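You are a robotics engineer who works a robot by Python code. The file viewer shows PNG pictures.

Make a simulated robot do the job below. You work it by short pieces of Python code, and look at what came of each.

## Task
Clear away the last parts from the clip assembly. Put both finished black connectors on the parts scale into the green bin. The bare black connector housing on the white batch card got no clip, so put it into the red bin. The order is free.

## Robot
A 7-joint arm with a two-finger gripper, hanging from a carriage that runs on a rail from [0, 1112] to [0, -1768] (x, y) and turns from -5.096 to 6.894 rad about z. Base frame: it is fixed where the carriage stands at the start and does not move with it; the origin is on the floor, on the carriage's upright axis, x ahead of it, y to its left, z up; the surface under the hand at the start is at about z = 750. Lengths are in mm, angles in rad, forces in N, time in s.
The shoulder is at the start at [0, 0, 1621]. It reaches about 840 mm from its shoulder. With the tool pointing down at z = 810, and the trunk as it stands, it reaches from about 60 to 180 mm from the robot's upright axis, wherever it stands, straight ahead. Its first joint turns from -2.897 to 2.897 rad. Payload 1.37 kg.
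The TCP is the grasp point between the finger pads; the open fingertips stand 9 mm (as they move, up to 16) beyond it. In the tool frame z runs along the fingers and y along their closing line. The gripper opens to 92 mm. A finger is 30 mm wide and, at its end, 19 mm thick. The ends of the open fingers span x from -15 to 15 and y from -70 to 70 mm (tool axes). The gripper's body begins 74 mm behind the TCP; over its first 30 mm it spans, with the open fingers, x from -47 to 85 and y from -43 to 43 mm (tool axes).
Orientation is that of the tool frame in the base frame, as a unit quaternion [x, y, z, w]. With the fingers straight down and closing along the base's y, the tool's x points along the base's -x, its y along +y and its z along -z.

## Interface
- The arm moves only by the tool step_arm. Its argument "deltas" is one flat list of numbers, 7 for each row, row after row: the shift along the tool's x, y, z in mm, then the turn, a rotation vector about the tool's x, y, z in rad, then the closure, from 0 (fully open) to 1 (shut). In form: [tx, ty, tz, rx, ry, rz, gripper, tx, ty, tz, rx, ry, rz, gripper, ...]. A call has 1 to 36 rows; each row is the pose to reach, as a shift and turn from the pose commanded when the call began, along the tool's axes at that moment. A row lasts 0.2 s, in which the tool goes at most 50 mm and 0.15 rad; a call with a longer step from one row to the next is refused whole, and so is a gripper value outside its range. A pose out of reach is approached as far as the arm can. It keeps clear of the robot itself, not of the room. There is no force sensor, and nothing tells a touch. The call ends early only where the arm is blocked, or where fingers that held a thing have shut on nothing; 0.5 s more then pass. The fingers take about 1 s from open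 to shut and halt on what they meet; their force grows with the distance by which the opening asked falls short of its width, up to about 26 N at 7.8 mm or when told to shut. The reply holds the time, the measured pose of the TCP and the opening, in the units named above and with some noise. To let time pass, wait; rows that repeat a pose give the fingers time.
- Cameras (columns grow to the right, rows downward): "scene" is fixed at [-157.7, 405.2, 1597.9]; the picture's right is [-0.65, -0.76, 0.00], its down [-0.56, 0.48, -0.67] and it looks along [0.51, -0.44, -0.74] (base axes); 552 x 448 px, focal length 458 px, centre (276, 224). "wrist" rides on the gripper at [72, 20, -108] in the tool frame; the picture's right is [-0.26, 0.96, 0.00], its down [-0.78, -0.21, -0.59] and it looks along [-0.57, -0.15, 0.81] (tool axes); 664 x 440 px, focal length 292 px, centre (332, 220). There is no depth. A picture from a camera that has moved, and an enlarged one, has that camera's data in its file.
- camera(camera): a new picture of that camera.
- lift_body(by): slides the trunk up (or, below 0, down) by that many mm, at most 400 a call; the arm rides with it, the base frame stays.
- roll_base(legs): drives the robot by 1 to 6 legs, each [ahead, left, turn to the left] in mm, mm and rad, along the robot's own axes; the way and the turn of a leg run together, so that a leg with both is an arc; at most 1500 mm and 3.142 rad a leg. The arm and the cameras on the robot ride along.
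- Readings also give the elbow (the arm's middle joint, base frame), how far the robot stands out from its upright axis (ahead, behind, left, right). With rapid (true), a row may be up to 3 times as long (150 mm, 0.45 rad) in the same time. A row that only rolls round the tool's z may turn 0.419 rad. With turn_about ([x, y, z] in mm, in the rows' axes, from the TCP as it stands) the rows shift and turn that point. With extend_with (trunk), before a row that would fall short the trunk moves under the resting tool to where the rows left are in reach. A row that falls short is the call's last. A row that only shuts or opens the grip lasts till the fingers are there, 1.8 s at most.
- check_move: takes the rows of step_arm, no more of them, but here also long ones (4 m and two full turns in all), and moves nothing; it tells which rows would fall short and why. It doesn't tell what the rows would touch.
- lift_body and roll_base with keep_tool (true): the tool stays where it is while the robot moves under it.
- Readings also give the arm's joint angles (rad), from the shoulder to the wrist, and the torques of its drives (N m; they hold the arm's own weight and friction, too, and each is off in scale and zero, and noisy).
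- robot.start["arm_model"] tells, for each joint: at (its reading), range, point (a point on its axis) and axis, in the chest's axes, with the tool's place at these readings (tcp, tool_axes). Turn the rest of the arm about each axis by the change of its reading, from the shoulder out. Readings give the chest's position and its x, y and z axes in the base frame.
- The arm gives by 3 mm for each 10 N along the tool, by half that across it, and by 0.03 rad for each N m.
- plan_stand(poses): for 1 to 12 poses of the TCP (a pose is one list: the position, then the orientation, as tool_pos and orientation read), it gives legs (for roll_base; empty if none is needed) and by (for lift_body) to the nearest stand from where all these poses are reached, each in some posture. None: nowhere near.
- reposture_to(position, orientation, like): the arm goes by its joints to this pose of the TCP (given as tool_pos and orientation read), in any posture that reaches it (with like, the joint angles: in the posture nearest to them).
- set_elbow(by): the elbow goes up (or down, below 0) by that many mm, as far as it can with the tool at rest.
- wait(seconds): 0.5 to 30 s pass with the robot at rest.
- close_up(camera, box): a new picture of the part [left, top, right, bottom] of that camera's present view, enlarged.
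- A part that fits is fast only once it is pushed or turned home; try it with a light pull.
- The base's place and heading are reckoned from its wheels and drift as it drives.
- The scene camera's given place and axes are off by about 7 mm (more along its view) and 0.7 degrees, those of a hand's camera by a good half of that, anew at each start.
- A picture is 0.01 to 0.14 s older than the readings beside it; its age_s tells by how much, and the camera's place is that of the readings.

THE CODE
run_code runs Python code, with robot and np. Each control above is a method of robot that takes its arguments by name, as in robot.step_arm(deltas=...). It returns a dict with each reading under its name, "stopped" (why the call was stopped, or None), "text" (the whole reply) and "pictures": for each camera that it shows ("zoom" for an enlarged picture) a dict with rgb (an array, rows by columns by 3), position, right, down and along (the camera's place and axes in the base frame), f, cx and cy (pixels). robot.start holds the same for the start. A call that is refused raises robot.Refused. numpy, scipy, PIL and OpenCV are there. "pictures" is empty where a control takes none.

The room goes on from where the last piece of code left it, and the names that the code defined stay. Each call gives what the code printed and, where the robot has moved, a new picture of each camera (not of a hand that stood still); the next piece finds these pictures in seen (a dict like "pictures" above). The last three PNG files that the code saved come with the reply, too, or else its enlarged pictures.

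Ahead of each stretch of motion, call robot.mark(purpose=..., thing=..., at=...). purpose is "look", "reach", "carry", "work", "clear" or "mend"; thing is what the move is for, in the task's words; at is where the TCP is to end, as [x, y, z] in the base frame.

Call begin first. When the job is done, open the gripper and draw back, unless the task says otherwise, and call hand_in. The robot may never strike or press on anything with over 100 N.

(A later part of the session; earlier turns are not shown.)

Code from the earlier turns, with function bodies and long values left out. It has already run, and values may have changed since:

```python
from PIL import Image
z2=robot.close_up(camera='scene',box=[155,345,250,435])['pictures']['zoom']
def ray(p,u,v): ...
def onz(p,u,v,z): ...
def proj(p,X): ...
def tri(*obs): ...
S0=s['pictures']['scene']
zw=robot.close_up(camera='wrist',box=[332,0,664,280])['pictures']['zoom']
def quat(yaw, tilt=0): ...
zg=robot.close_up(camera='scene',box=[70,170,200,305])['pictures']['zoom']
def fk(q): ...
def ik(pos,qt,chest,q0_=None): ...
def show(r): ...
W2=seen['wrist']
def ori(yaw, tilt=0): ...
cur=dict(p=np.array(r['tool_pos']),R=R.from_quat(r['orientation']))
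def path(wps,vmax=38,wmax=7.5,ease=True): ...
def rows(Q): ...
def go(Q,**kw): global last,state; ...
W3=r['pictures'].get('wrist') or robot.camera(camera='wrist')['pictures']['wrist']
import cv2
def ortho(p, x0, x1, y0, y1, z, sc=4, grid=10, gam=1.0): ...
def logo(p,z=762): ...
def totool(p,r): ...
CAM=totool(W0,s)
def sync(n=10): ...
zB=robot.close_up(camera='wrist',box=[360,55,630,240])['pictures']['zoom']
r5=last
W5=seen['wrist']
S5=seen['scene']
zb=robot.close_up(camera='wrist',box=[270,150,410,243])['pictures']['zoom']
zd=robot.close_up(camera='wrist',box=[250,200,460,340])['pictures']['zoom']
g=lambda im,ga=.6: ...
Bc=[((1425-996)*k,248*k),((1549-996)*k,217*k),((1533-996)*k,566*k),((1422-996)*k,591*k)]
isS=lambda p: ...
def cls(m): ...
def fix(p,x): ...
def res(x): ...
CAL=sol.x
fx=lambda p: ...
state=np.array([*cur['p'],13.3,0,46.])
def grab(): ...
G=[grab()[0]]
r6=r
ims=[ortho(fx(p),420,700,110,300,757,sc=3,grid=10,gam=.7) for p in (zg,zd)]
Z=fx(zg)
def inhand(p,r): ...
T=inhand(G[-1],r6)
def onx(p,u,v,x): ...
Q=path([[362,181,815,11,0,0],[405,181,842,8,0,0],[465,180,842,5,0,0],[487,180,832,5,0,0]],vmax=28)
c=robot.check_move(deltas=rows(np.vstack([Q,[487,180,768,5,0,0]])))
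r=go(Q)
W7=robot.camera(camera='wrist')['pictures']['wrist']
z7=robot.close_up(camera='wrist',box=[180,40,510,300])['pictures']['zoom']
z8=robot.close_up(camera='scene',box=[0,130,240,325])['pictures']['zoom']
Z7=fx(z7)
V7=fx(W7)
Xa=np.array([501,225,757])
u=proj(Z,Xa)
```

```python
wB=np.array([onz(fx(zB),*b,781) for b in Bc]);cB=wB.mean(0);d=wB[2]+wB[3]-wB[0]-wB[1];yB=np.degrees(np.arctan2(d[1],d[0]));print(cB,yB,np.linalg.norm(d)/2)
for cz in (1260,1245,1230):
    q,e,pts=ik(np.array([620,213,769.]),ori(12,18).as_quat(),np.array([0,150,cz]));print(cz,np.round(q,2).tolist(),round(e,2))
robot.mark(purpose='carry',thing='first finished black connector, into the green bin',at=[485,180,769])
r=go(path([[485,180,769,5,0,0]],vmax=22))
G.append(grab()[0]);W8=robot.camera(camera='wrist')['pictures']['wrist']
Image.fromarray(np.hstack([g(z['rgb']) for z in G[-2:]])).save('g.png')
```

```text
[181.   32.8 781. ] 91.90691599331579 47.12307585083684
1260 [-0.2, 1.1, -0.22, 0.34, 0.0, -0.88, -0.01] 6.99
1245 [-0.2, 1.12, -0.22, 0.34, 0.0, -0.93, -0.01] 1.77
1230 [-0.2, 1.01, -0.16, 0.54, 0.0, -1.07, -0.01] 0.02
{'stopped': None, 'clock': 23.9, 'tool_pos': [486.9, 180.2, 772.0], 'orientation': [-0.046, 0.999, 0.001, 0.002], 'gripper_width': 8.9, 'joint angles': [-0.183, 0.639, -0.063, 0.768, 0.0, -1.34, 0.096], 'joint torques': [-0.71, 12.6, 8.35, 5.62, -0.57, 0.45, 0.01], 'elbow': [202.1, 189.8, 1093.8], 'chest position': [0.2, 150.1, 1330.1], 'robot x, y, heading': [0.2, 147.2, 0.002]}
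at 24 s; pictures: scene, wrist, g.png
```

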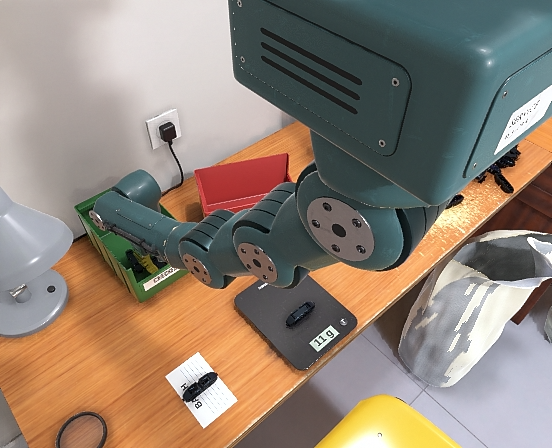

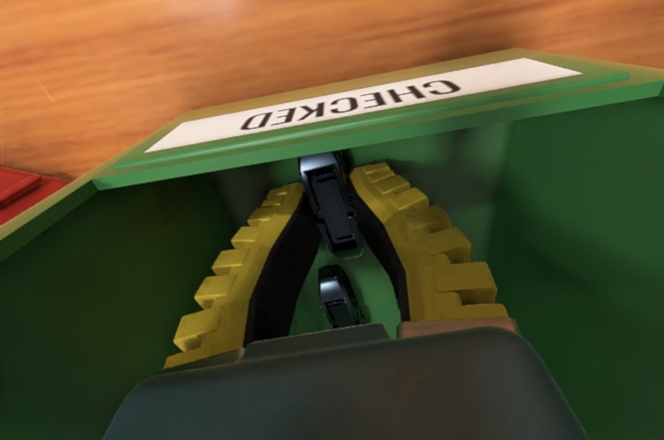

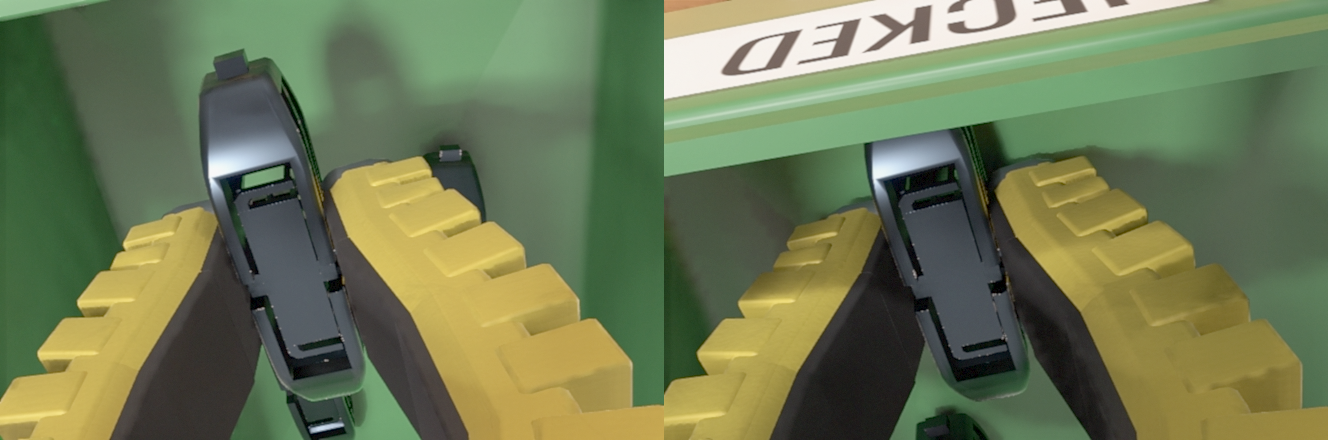

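```python
RB=ori(92,18);tz=RB.apply([0,0,1]);ty=RB.apply([0,1,0]);print(tz,ty)
gB=np.array([cB[0],cB[1],776.5])-10*tz-2*ty;pre=gB-40*tz;print(gB,pre)
Q1=np.vstack([[485,180,769,5,0,29],path([[484,181,825,5,0,29]],vmax=28)[:-1]])
Q1=np.array([[485,180,769,5,0,29],[485,180,783,5,0,29],[484,181,812,5,0,29],[476,183,840,5,0,29]])
st=state.copy();state=Q1[-1].copy()
Q2=path([[405,178,852,12,3,40],[270,75,848,60,12,46],[*pre,92,18,46]]);state=st
c=robot.check_move(deltas=rows(np.vstack([Q1,Q2,[*gB,92,18,46]])));print(Q2,c['text'])
assert c['text'].startswith('every')
robot.mark(purpose='clear',thing='first finished black connector in the green bin',at=[476,183,840])
r=go(Q1);W9=robot.camera(camera='wrist')['pictures']['wrist'];Image.fromarray(g(W9['rgb'],.7)).save('a.png')
robot.mark(purpose='reach',thing='second finished black connector on the parts scale',at=[float(v) for v in gB])
r=go(Q2);r10=r
z10=robot.close_up(camera='wrist',box=[220,90,460,260])['pictures']['zoom'];Image.fromarray(g(z10['rgb'])).save('b.png')
```

```text
[-0.   0.3 -1. ] [-1. -0.  0.]
[183.1  29.8 786. ] [183.6  17.4 824.1]
[[457.5 182.6 843.8   6.4   0.7  32.2]
 [420.5 179.9 850.8   9.9   2.3  38.3]
 [384.4 172.7 851.9  16.1   4.1  41.3]
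 [358.5 158.7 851.6  23.4   5.7  43. ]
 [338.5 142.2 851.2  30.7   7.1  44.1]
 [321.3 124.7 850.6  38.1   8.3  44.9]
 [305.  107.1 849.9  45.4   9.5  45.5]
 [288.3  90.2 849.   52.8  10.7  45.9]
 [269.7  74.8 848.   60.1  12.   46. ]
 [249.6  60.8 845.4  67.4  13.4  46. ]
 [229.7  47.3 840.4  74.8  14.8  46. ]
 [210.   34.3 834.   82.1  16.1  46. ]
 [190.4  21.7 826.7  89.4  17.5  46. ]
 [183.6  17.4 824.1  92.   18.   46. ]] every row is in reach
{'stopped': None, 'clock': 25.4, 'tool_pos': [473.9, 182.1, 839.6], 'orientation': [-0.046, 0.999, -0.001, 0.005], 'gripper_width': 30.1, 'joint angles': [-0.195, 0.436, 0.113, 1.103, -0.002, -1.644, 0.106], 'joint torques': [-0.69, 14.02, 9.82, 6.89, -0.74, -0.04, 0.02], 'elbow': [173.5, 185.8, 1072.4], 'chest position': [-0.0, 150.1, 1329.9], 'robot x, y, heading': [0.3, 147.2, 0.002]}
{'stopped': None, 'clock': 28.5, 'tool_pos': [184.5, 15.4, 822.9], 'orientation': [0.711, -0.685, -0.113, -0.111], 'gripper_width': 45.7, 'joint angles': [0.62, -0.337, 0.267, 1.847, 0.274, -1.958, -2.143], 'joint torques': [-0.96, 4.44, 7.07, 6.7, -0.56, -0.29, 0.04], 'elbow': [-24.2, 165.7, 1025.3], 'chest position': [0.1, 150.0, 1329.9], 'robot x, y, heading': [0.2, 147.2, 0.002]}
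at 29 s; pictures: scene, wrist, a.png, b.png
```

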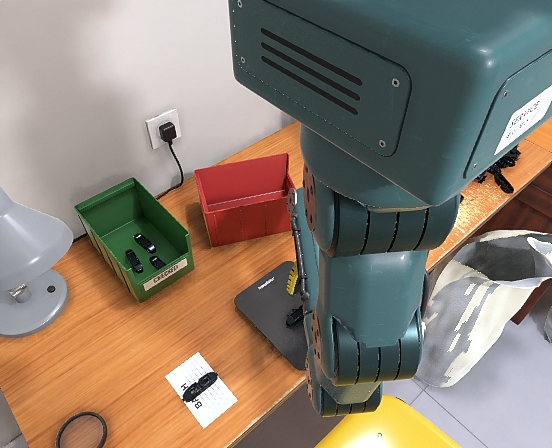

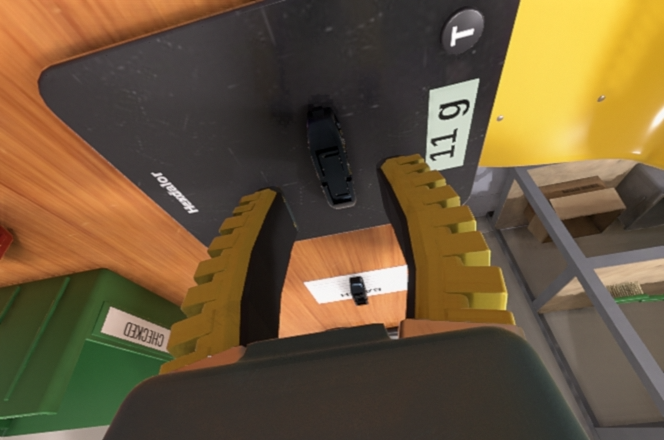

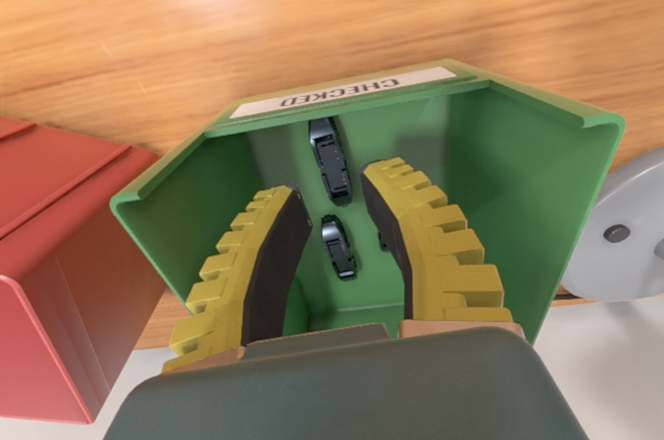

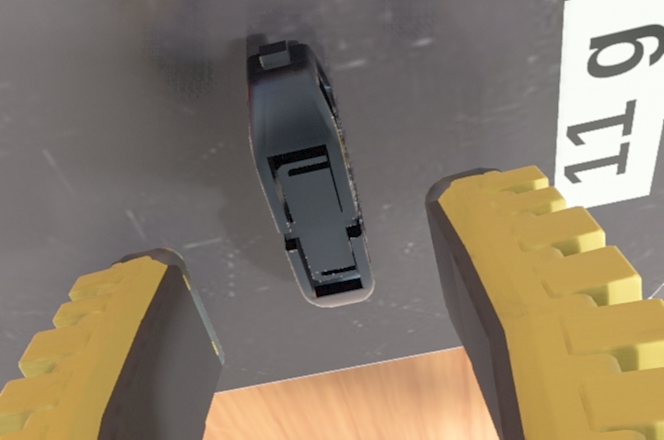

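```python
Z10=fx(z10);Bc2=[(268,157),(327,144),(363,287),(316,297)]
for a,b in zip(Bc2,Bc): print(tri((Z10,*a),(fx(zB),*b)))
w=np.array([onz(Z10,*b,781) for b in Bc2]);d=w[2]+w[3]-w[0]-w[1];c2=w.mean(0);print(c2,np.degrees(np.arctan2(d[1],d[0])),np.linalg.norm(d)/2)
zH=robot.close_up(camera='wrist',box=[300,255,412,329])['pictures']['zoom']
p,Rm,_=sync(1);print(p,np.degrees((Rm*cur['R'].inv()).as_rotvec()))
assert np.linalg.norm(c2-cB)<4
cur['p']=np.mean([p,r10['tool_pos'],pre],0);state[:3]=cur['p']
cc=(c2+cB)/2
gB=np.array([cc[0],cc[1],776.8])-10*tz-2*ty;print(gB)
r=go(np.vstack([path([[*gB,92,18,46]],vmax=20),[*gB,92,18,0]]));r11=r
G=[grab()[0]];Image.fromarray(g(G[0]['rgb'])).save('g.png')
```

```text
(array([188.6,   8.8, 784. ]), [0.9, 0.9])
(array([176.6,   8.5, 784.3]), [0.8, 0.8])
(array([176.2,  51.3, 786.9]), [0.3, 0.3])
(array([188.3,  54.2, 784.6]), [0.6, 0.6])
[182.7  35.7 781. ] 90.04802881937961 47.019163644847914
[185.4  17.9 821.3] [ 0.2 -0.2 -0.1]
[184.   31.2 786.3]
{'stopped': None, 'clock': 30.5, 'tool_pos': [183.3, 31.1, 787.8], 'orientation': [0.71, -0.686, -0.113, -0.11], 'gripper_width': 8.4, 'joint angles': [0.571, -0.344, 0.22, 1.789, 0.269, -1.836, -2.124], 'joint torques': [-0.41, 3.07, 5.57, 5.86, -0.42, 0.07, 0.0], 'elbow': [-30.4, 168.9, 1024.3], 'chest position': [-0.0, 150.0, 1330.0], 'robot x, y, heading': [0.2, 147.2, 0.002]}
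at 30 s; pictures: scene, wrist, g.png
```

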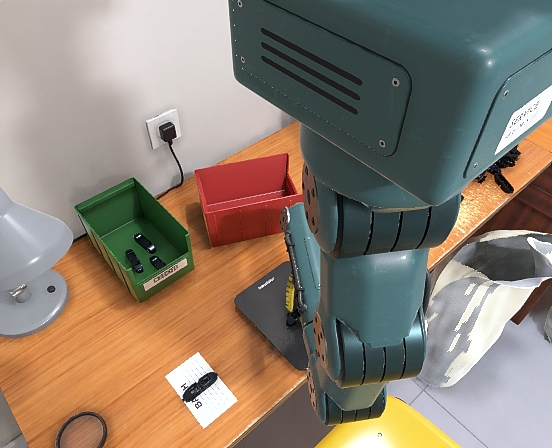

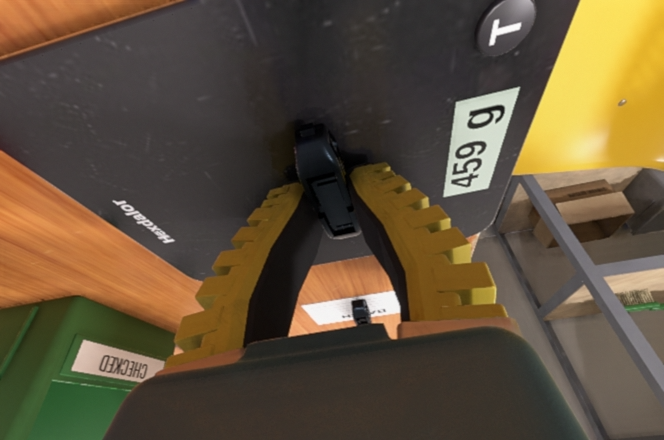

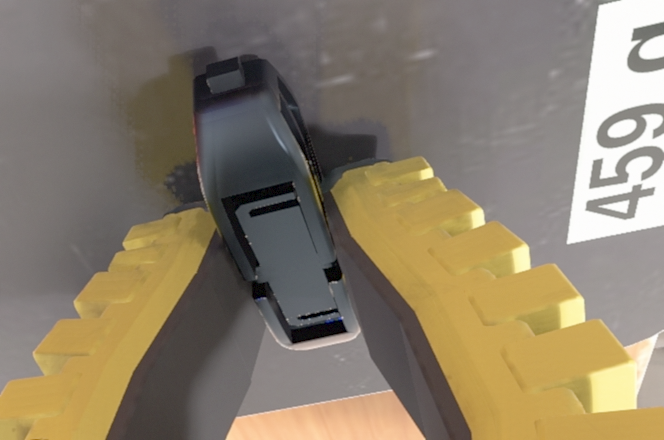

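```python
Q=path([[state[0]+3,state[1]+1,815,91,18,0],[300,135,865,45,18,0],[440,195,880,12,18,0],[620,213,880,12,18,0]],vmax=36,wmax=7)
print(Q)
c=robot.check_move(deltas=rows(np.vstack([Q,[621,213,872,12,18,0]])));print(c['text'])
print([proj(fx(S0),x) for x in [(553,300,1092),(553,300,985),(553,300,935),(450,290,1040),(450,290,950)]])
assert c['text'].startswith('every')
robot.mark(purpose='carry',thing='second finished black connector, into the green bin',at=[620,213,774])
r=go(Q);r12=r
W12=robot.camera(camera='wrist')['pictures']['wrist']
z12=robot.close_up(camera='wrist',box=[170,0,500,220])['pictures']['zoom']
G.append(grab()[0])
Image.fromarray(np.hstack([g(z['rgb']) for z in G[-2:]])).save('g.png')
Image.fromarray(g(z12['rgb'])).save('a.png')
Image.fromarray(ortho(fx(W12),480,700,110,290,757,sc=3.5,gam=.6)).save('o.png')
```

```text
[[185.3  31.6 804.2  91.6  18.    0. ]
 [197.8  40.9 831.4  86.5  18.    0. ]
 [213.4  56.8 842.   79.5  18.    0. ]
 [229.1  73.1 848.6  72.5  18.    0. ]
 [245.3  89.4 853.5  65.6  18.    0. ]
 [262.3 105.5 857.5  58.6  18.    0. ]
 [280.6 121.1 861.2  51.6  18.    0. ]
 [301.1 135.7 865.2  44.6  18.    0. ]
 [322.  148.3 869.   37.7  18.    0. ]
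 [343.1 159.7 872.3  30.7  18.    0. ]
 [366.2 171.  875.4  23.7  18.    0. ]
 [395.2 182.8 878.2  16.8  18.    0. ]
 [429.5 192.9 879.9  12.3  18.    0. ]
 [464.8 199.2 880.   12.   18.    0. ]
 [500.3 204.4 880.   12.   18.    0. ]
 [535.9 208.6 880.   12.   18.    0. ]
 [571.6 211.5 880.   12.   18.    0. ]
 [607.5 212.9 880.   12.   18.    0. ]
 [620.  213.  880.   12.   18.    0. ]]
every row is in reach
[array([ 43.5, 160.7]), array([ 65.3, 204.9]), array([ 74.1, 222.8]), array([ 85.2, 212.1]), array([100.7, 246.2])]
{'stopped': None, 'clock': 34.6, 'tool_pos': [619.5, 213.1, 881.2], 'orientation': [-0.104, 0.982, 0.016, 0.154], 'gripper_width': 6.8, 'joint angles': [-0.195, 0.897, -0.014, 0.593, 0.003, -1.164, -0.012], 'joint torques': [-0.25, 17.21, 11.57, 7.61, -0.86, 0.34, -0.05], 'elbow': [258.2, 201.4, 1157.1], 'chest position': [0.2, 149.5, 1326.8], 'robot x, y, heading': [0.2, 147.2, 0.002]}
at 35 s; pictures: scene, wrist, g.png, a.png, o.png
```

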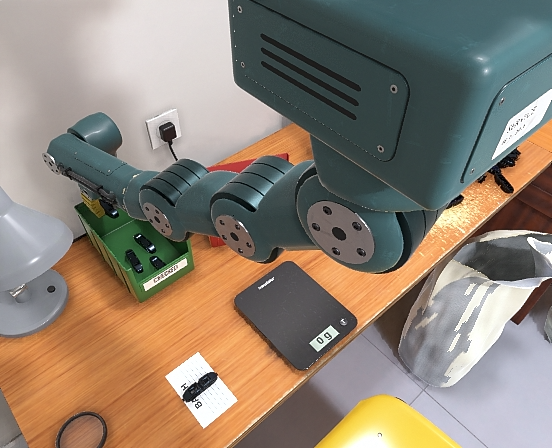

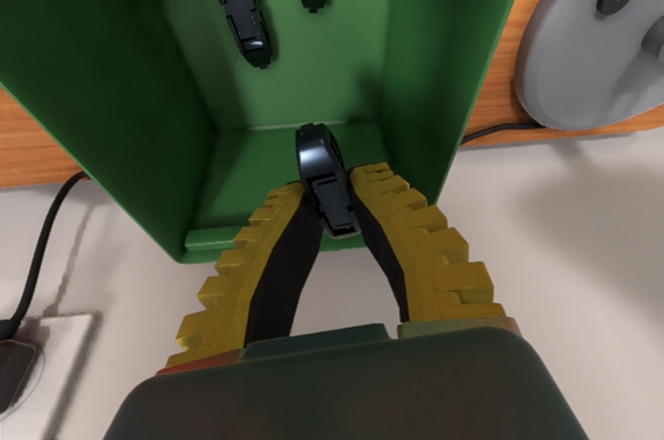

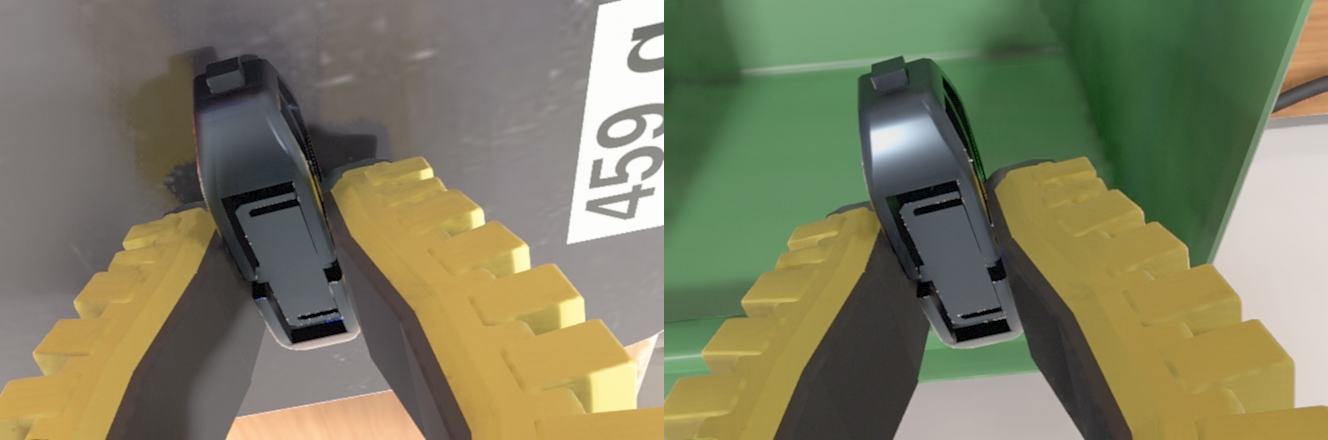

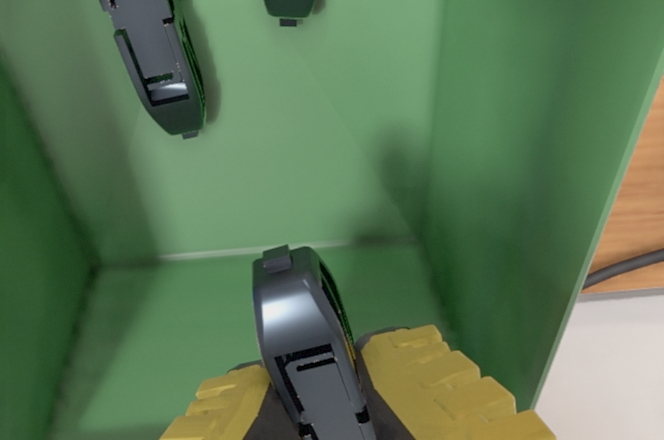

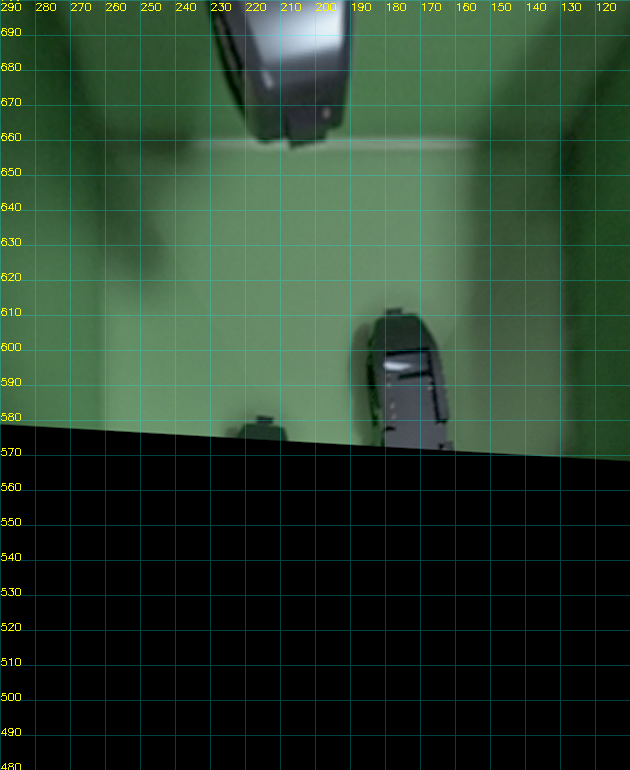

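```python
z13=robot.close_up(camera='wrist',box=[160,190,400,290])['pictures']['zoom']
z14=robot.close_up(camera='scene',box=[65,160,165,241])['pictures']['zoom']
Image.fromarray(g(z13['rgb'])).resize((1328,880),Image.LANCZOS).save('a.png')
Image.fromarray(g(z14['rgb'],.7)).resize((1104,896),Image.LANCZOS).save('b.png')
Image.fromarray(g(zg['rgb'],.7)[0:230,50:330]).resize((1120,920),Image.LANCZOS).save('c.png')
Gc=fx(G[-1])
for z in (872,875,878):
    w=np.array([onz(Gc,u,v,z) for u,v in [(222,197),(294,180),(346,330),(291,341)]]);d=w[2]+w[3]-w[0]-w[1];print(z,w.mean(0),np.linalg.norm(d)/2,np.degrees(np.arctan2(d[1],d[0])),onz(Gc,225,68,z-7))
print(sync(1)[0])
Z12=fx(z12);print(onz(Z12,240,252,751),onz(Z12,190,138,758),onz(Z12,289,26,758),onz(Z12,432,150,751),onz(Z12,640,120,871),onz(Z12,535,400,871))
```

```text
872 [627.7 216.3 872. ] 48.62380760286391 12.484542610392364 [584.1 207.6 865. ]
875 [623.9 216.1 875. ] 47.027314666048674 12.484542610392367 [581.9 207.7 868. ]
878 [620.2 216.  878. ] 45.4308217292335 12.48454261039237 [579.8 207.9 871. ]
[620.6 213.4 882.4]
[663.4 186.9 751. ] [611.6 177.8 758. ] [580.8 214.5 758. ] [625.8 264.3 751. ] [560.  268.1 871. ] [629.3 268.8 871. ]
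at 35 s; pictures: a.png, b.png, c.png
```

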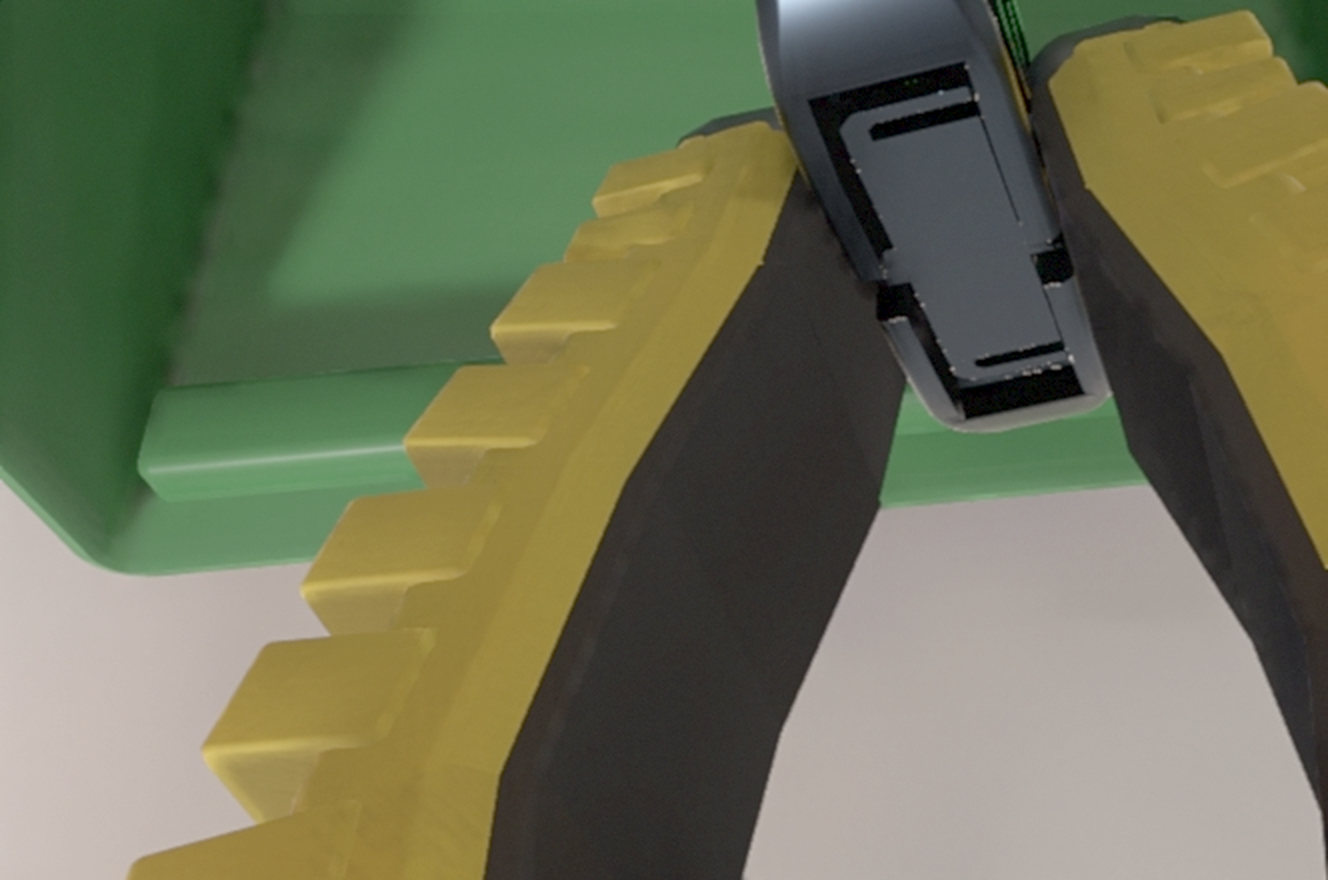

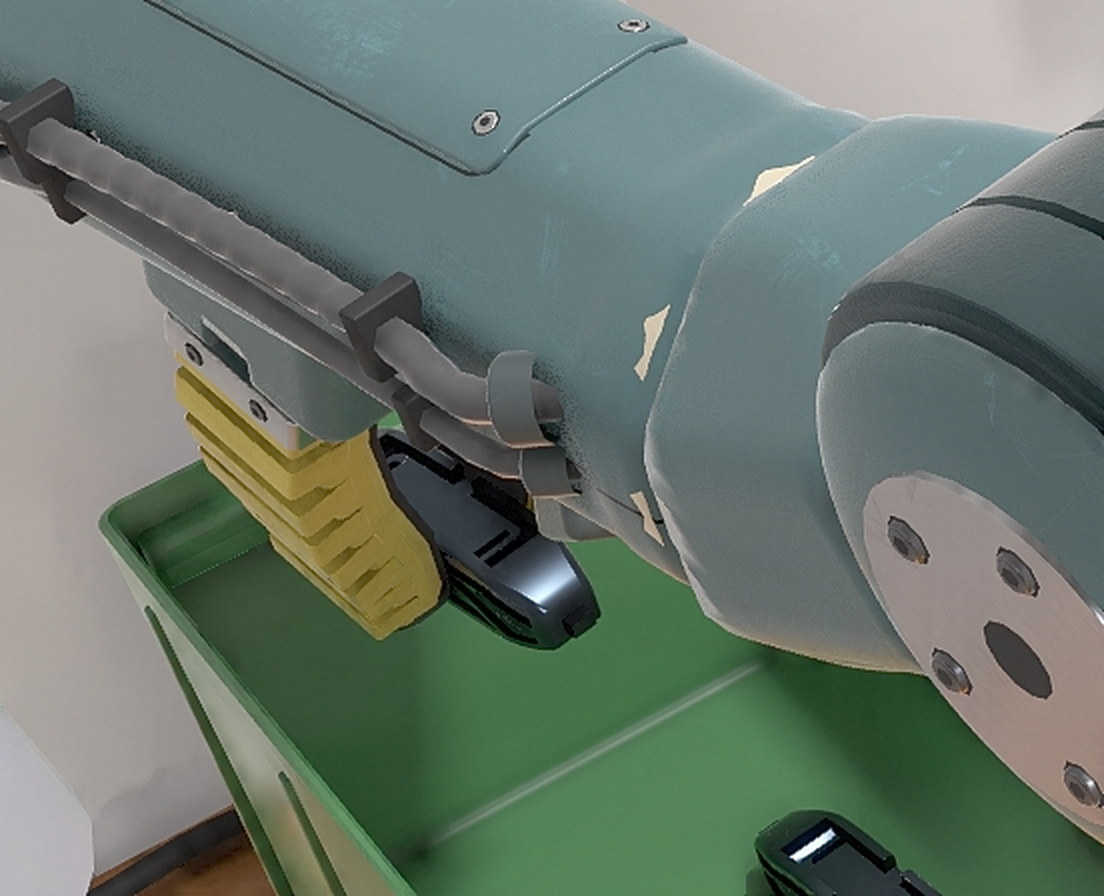

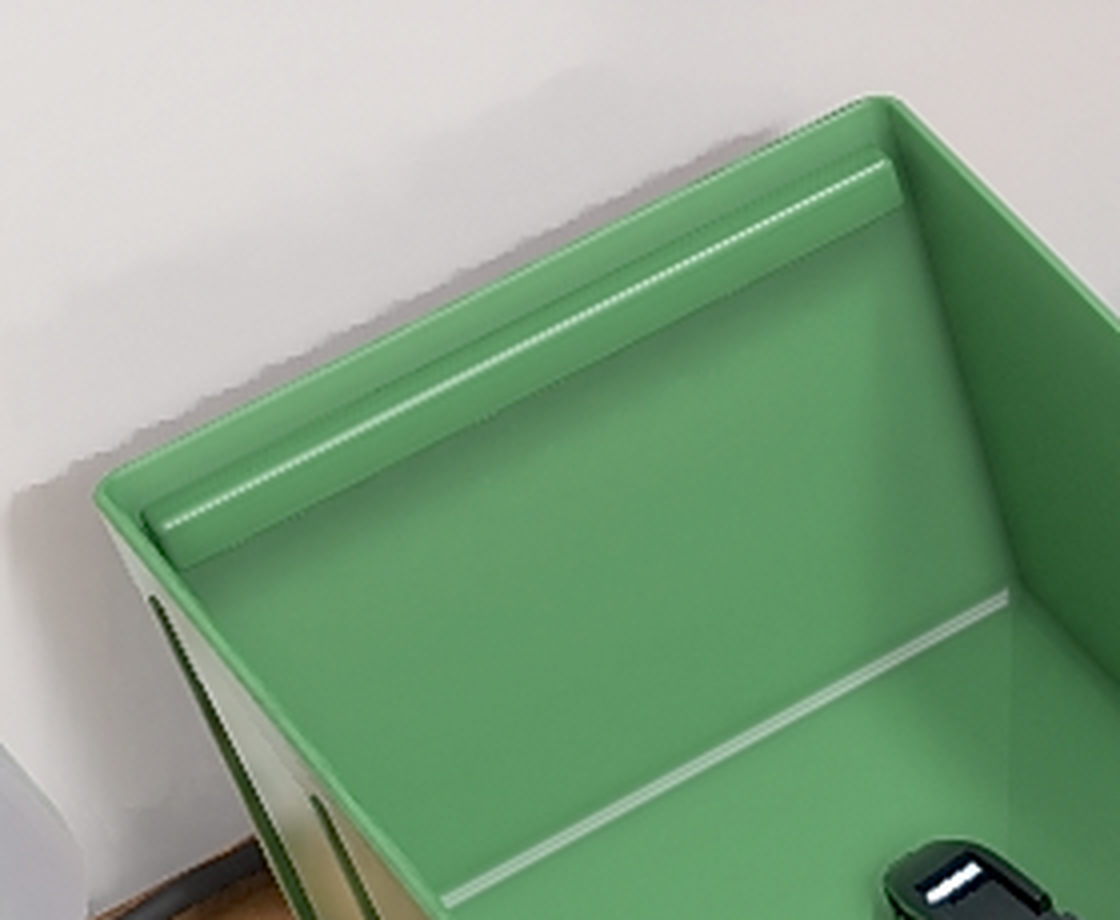

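```python
Z13=fx(z13)
cz=lambda u,v:(50+u/4,v/4)
print('ledge top front',tri((Z13,140/2,470/2),(Z,*cz(891,160))))
print('ledge bottom front',tri((Z13,158/2,390/2),(Z,*cz(904,204))))
print('ledge top back',tri((Z13,162/2,500/2),(Z,*cz(878,143))))
print('rim corner',tri((Z13,110/2,570/2),(Z,*cz(885,96))))
print('tab',tri((fx(z14),578/2,615/2),(Gc,225,68)))
```

```text
ledge top front (array([654.7, 129.7, 869. ]), [0.3, 0.3])
ledge bottom front (array([652.7, 130.5, 860.4]), [0.3, 0.3])
ledge top back (array([660.7, 129.3, 868.9]), [0.0, 0.0])
rim corner (array([662.1, 124.9, 876.3]), [0.3, 0.3])
tab (array([584.1, 208.8, 866.5]), [1.5, 1.5])
at 35 s; pictures: none, as the robot has not moved
```

```python
cur['p']=np.array([620,213.1,881.]);state[:3]=cur['p']
r=go(np.array([[609,212,880,12,18,0]]))
r=robot.lift_body(by=-90);show(r);assert r['stopped'] is None
p,Rm,_=sync(1);print(p,np.degrees((Rm*cur['R'].inv()).as_rotvec()))
cur['p']=np.mean([p,r['tool_pos']],0);state[:3]=cur['p'];r13=r
W13=robot.camera(camera='wrist')['pictures']['wrist']
Image.fromarray(g(W13['rgb'])).resize((1328,880),Image.LANCZOS).save('a.png')
Image.fromarray(ortho(fx(W13),530,700,130,280,758,sc=4,gam=.6)).save('o.png')
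Q=np.array([[616,213,787,12,18,0],[619,213,780,12,18,0],[619,213,774.5,12,18,0]])
print(robot.check_move(deltas=rows(Q))['text'])
```

```text
{'stopped': None, 'clock': 35.3, 'tool_pos': [608.1, 212.2, 880.0], 'orientation': [-0.104, 0.982, 0.016, 0.156], 'gripper_width': 6.8, 'joint angles': [-0.195, 0.794, 0.04, 0.698, 0.003, -1.22, -0.012], 'joint torques': [-0.33, 17.29, 11.32, 7.85, -0.81, 0.43, -0.03], 'elbow': [246.4, 201.0, 1139.7], 'chest position': [-0.0, 149.4, 1326.8], 'robot x, y, heading': [0.2, 147.2, 0.002]}
{'stopped': None, 'clock': 36.9, 'tool_pos': [608.1, 212.8, 791.1], 'orientation': [-0.104, 0.982, 0.016, 0.156], 'gripper_width': 6.8, 'joint angles': [-0.197, 0.82, -0.024, 0.74, 0.003, -1.22, -0.012], 'joint torques': [-0.53, 17.68, 11.02, 7.43, -0.85, 0.46, 0.03], 'elbow': [245.2, 199.4, 1048.5], 'chest position': [0.3, 148.7, 1239.4], 'robot x, y, heading': [0.3, 147.2, 0.002]}
[608.3 211.5 790.5] [0.1 0.  0.1]
every row is in reach
at 37 s; pictures: scene, wrist, a.png, o.png
```

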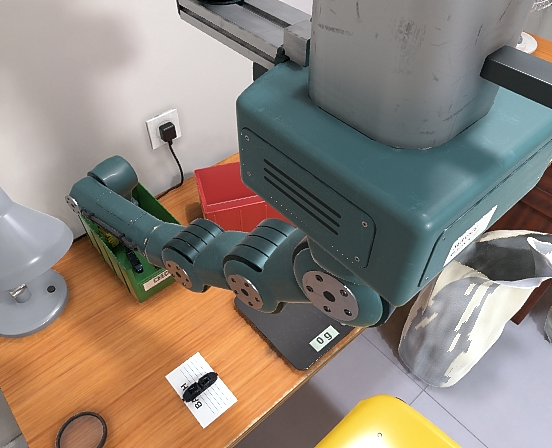

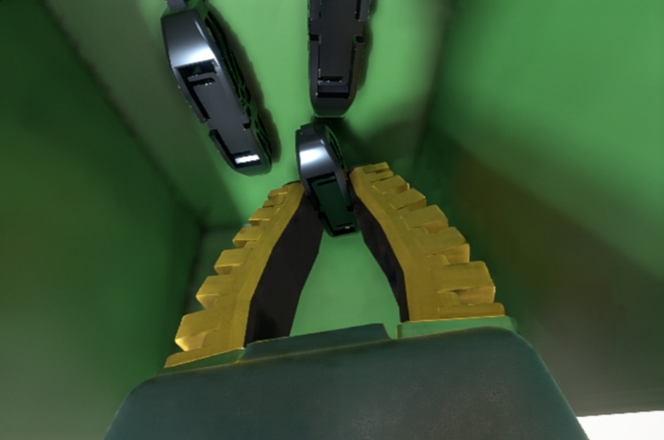

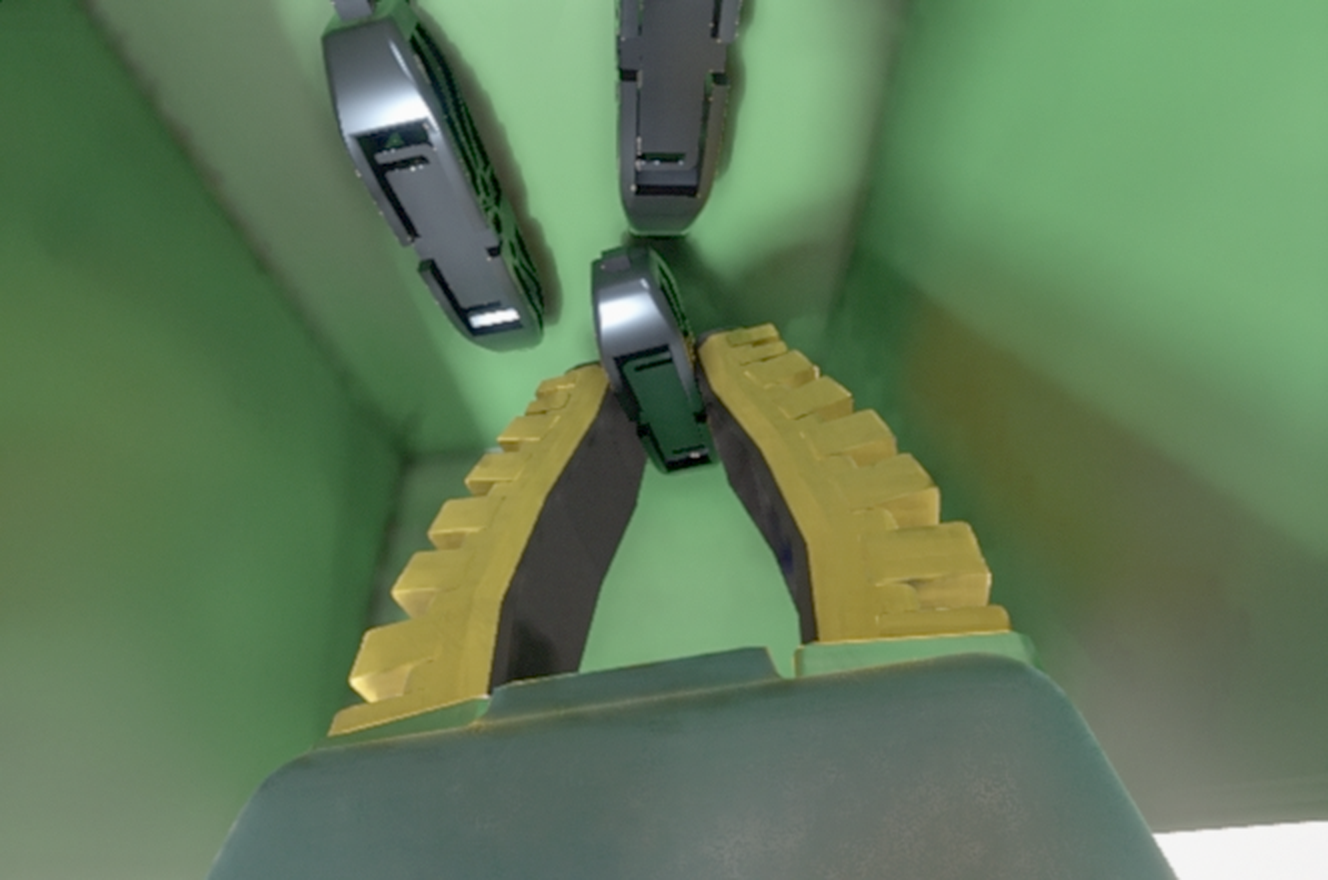

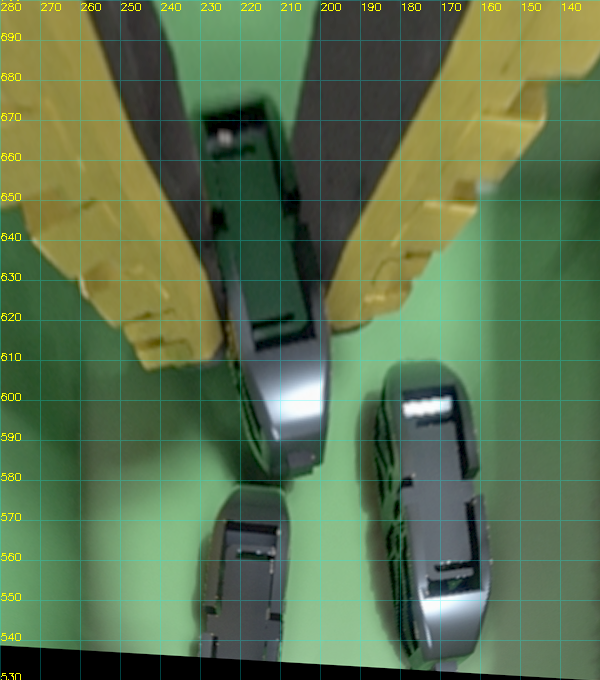

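```python
Q=np.array([[616,211.5,787,12,18,0],[619,211.5,780,12,18,0],[619,211.5,774.5,12,18,0]])
r=go(Q);G.append(grab()[0])
Z2=fx(z2);h1,h2=onz(Z2,177,274,756),onz(Z2,349,143,756);cH=(h1+h2)/2;d=h1-h2;yH=np.degrees(np.arctan2(d[1],d[0]));print(h1,h2,cH,yH)
Image.fromarray(np.hstack([g(z['rgb']) for z in G[-2:]])).save('g.png')
Image.fromarray(g(zH['rgb'])).save('h.png')
Q1=np.array([[619,211.5,774.5,12,18,27],[615,210.5,788,12,18,27],[602,207,815,11,17,27],[578,203,843,10,15,27]])
st=state.copy();state=Q1[-1].copy()
Q2=path([[510,198,868,12,11,36],[400,205,870,24,6,46],[270,255,845,62,1,46],[cH[0]+2,cH[1],808,90,0,46]]);state=st
c=robot.check_move(deltas=rows(np.vstack([Q1,Q2,[cH[0]+2,cH[1],767,90,0,46]])));print(Q2,c['text'])
```

```text
{'stopped': None, 'clock': 37.8, 'tool_pos': [619.6, 210.7, 775.3], 'orientation': [-0.104, 0.982, 0.017, 0.157], 'gripper_width': 6.8, 'joint angles': [-0.19, 0.997, -0.133, 0.506, 0.007, -1.056, -0.021], 'joint torques': [-0.93, 17.87, 11.19, 7.25, -0.86, 0.28, 0.02], 'elbow': [265.1, 201.2, 1081.0], 'chest position': [0.3, 148.7, 1239.4], 'robot x, y, heading': [0.2, 147.2, 0.002]}
[197.5 312.6 756. ] [196.9 235.1 756. ] [197.2 273.9 756. ] 89.60261058207546
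[[561.4 201.  851.6  10.2  13.9  29.4]
 [526.7 198.3 865.5  11.3  11.9  34.1]
 [489.3 198.3 868.7  13.3  10.   38.4]
 [451.7 200.3 869.5  16.8   8.2  42.6]
 [414.3 203.4 870.   21.8   6.6  45.6]
 [377.6 209.3 869.2  28.3   5.1  46. ]
 [348.6 219.3 865.6  35.6   3.8  46. ]
 [324.5 230.3 860.7  43.    2.8  46. ]
 [302.9 241.2 855.   50.4   1.9  46. ]
 [282.1 250.7 848.8  57.7   1.3  46. ]
 [261.  257.7 842.   65.2   0.8  46. ]
 [240.9 263.6 833.5  72.6   0.5  46. ]
 [222.2 268.7 823.4  80.    0.2  46. ]
 [204.9 272.7 812.1  87.4   0.   46. ]
 [199.2 273.9 808.   90.    0.   46. ]] every row is in reach
at 38 s; pictures: scene, wrist, g.png, h.png
```

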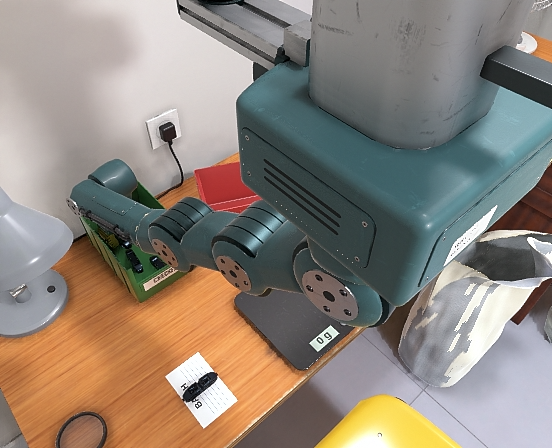

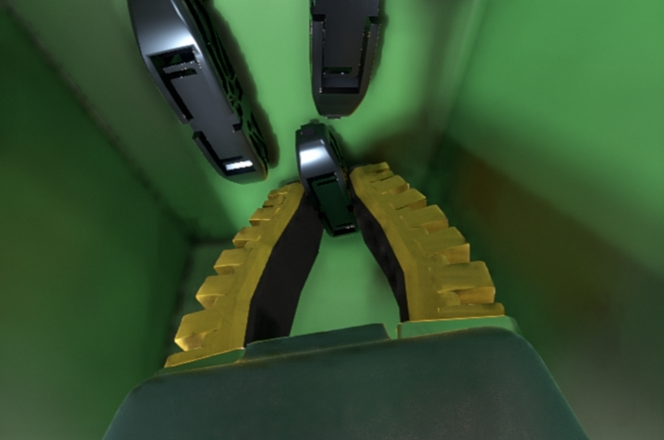

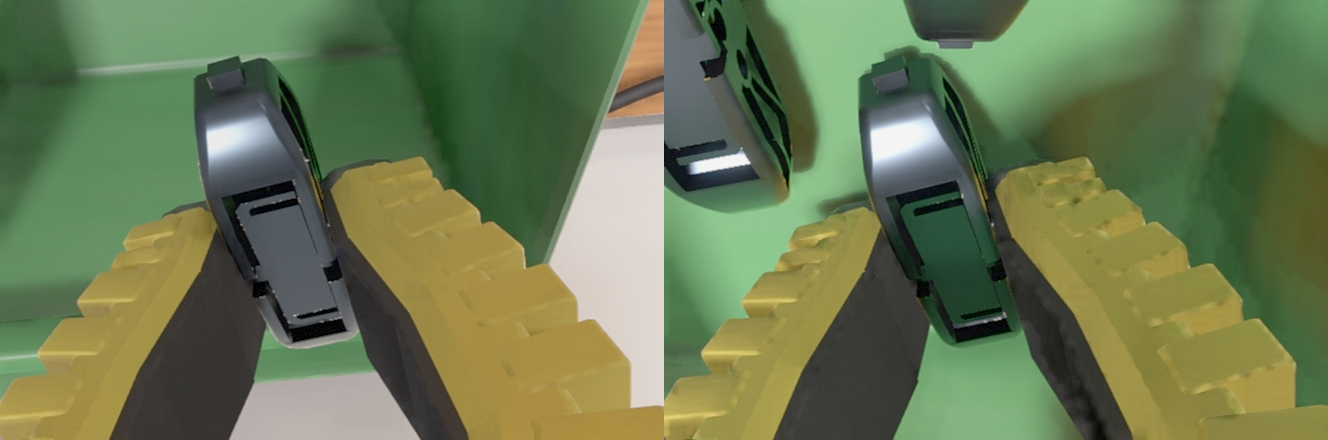

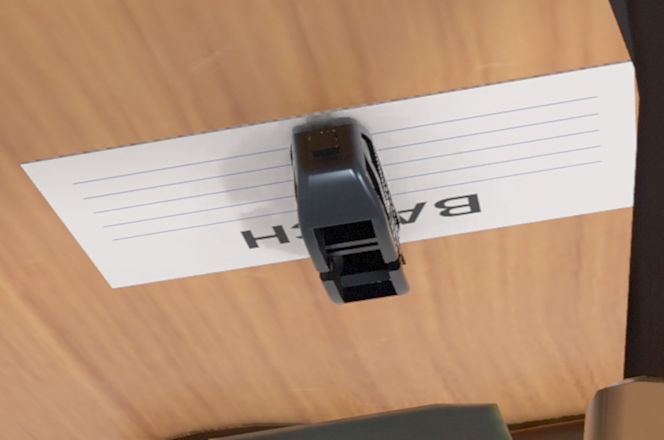

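```python
Sc=fx(S0)
def armpts(w,chest=np.array([0,149,1239.])):
    q,e,pts=ik(np.array(w[:3],float),ori(w[3],w[4]).as_quat(),chest)
    a=-q[0];rad=np.array([np.cos(a),np.sin(a),0]);lat=np.array([-np.sin(a),np.cos(a),0]);up=np.array([0,0,1.])
    th=np.linspace(0,2*np.pi,16,endpoint=False)
    return np.array([pts[5]+lat*l+40*(np.cos(t)*rad+np.sin(t)*up) for l in (100,) for t in th]),e
im=cv2.resize(S5['rgb'],None,fx=2,fy=2,interpolation=cv2.INTER_CUBIC)
def draw(w,col):
    P,e=armpts(w);uv=np.array([proj(Sc,x) for x in P])*2;cv2.polylines(im,[uv.astype('i4')],True,col,1)
draw([382,187,862,13,0],(255,255,0))
for w in Q2: draw(w,(255,0,0))
st=state.copy();state=Q1[-1].copy()
Q2=path([[510,195,856,11,11,36],[400,195,852,20,6,46],[265,232,825,62,1,46],[cH[0]+2,cH[1],805,90,0,46]]);state=st
for w in np.vstack([Q2,[cH[0]+2,cH[1],767,90,0,46]]): draw(w,(0,0,255))
Image.fromarray(im[250:896,0:600]).save('a.png')
c=robot.check_move(deltas=rows(np.vstack([Q1,Q2,[cH[0]+2,cH[1],767,90,0,46]])));print(Q2,c['text'])
```

```text
[[560.7 200.1 847.8  10.1  13.9  29.5]
 [525.5 195.6 855.1  10.7  11.8  34.2]
 [489.3 195.  855.8  11.8  10.   38.4]
 [453.  195.  854.8  14.2   8.3  42.4]
 [416.7 195.  853.   17.9   6.7  45.5]
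 [380.6 195.8 850.3  23.3   5.2  46. ]
 [351.4 200.3 846.   30.3   4.   46. ]
 [329.  206.4 841.5  37.5   3.1  46. ]
 [309.5 213.3 836.8  44.6   2.3  46. ]
 [291.3 220.7 832.   51.7   1.7  46. ]
 [273.3 228.5 827.1  58.9   1.2  46. ]
 [254.4 236.8 822.3  66.    0.8  46. ]
 [236.5 246.6 817.2  73.2   0.4  46. ]
 [219.8 257.6 812.1  80.3   0.2  46. ]
 [204.3 269.5 806.9  87.5   0.   46. ]
 [199.2 273.9 805.   90.    0.   46. ]] every row is in reach
at 38 s; pictures: scene, wrist, a.png
```

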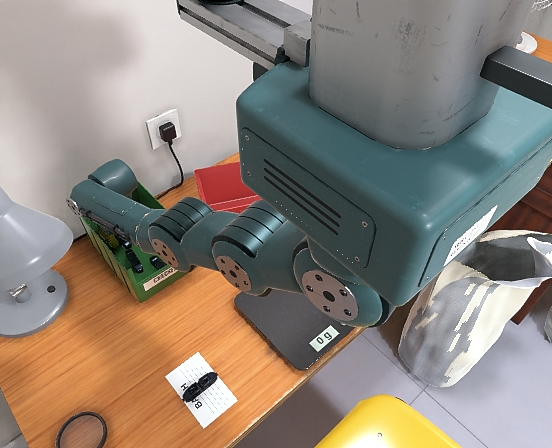

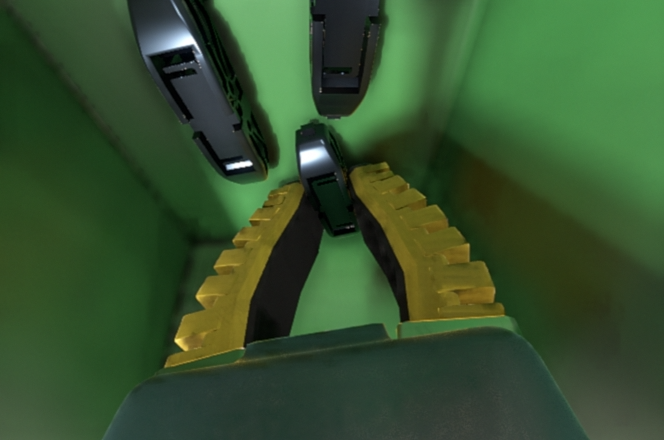

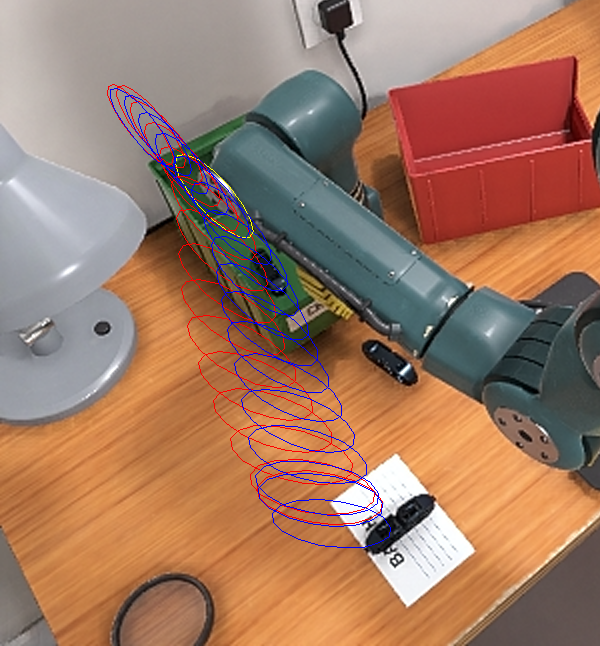

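```python
robot.mark(purpose='clear',thing='second finished black connector in the green bin',at=[578,203,843])
Q1[0,2]=774
r=go(Q1);W14=robot.camera(camera='wrist')['pictures']['wrist'];Image.fromarray(g(W14['rgb'],.7)).save('a.png')
robot.mark(purpose='reach',thing='bare black connector housing on the white batch card',at=[float(cH[0]+2),float(cH[1]),767])
r=go(Q2);r15=r
z15=robot.close_up(camera='wrist',box=[210,75,470,250])['pictures']['zoom'];Image.fromarray(g(z15['rgb'])).save('b.png')
W15=robot.camera(camera='wrist')['pictures']['wrist']
Image.fromarray(np.hstack([ortho(fx(p),125,270,220,330,z,sc=4,gam=.6) for p,z in ((z2,747),(W15,747),(z15,763),(z2,763))])).save('o.png')
```

```text
{'stopped': None, 'clock': 39.5, 'tool_pos': [578.1, 200.8, 844.2], 'orientation': [-0.089, 0.987, 0.012, 0.133], 'gripper_width': 28.4, 'joint angles': [-0.192, 0.63, 0.152, 1.018, -0.003, -1.532, 0.016], 'joint torques': [-0.39, 16.07, 10.86, 7.46, -0.73, 0.2, 0.0], 'elbow': [224.2, 193.3, 1026.3], 'chest position': [0.4, 148.8, 1239.4], 'robot x, y, heading': [0.3, 147.2, 0.002]}
{'stopped': None, 'clock': 43.2, 'tool_pos': [199.1, 273.1, 804.1], 'orientation': [0.707, -0.707, -0.001, 0.0], 'gripper_width': 47.0, 'joint angles': [-0.81, -0.588, 0.555, 1.981, 0.002, -1.948, -0.759], 'joint torques': [-0.61, 2.46, 6.86, 6.93, -0.88, 0.05, -0.06], 'elbow': [-39.6, 108.1, 953.0], 'chest position': [0.2, 148.7, 1239.4], 'robot x, y, heading': [0.2, 147.2, 0.002]}
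at 43 s; pictures: scene, wrist, a.png, b.png, o.png
```

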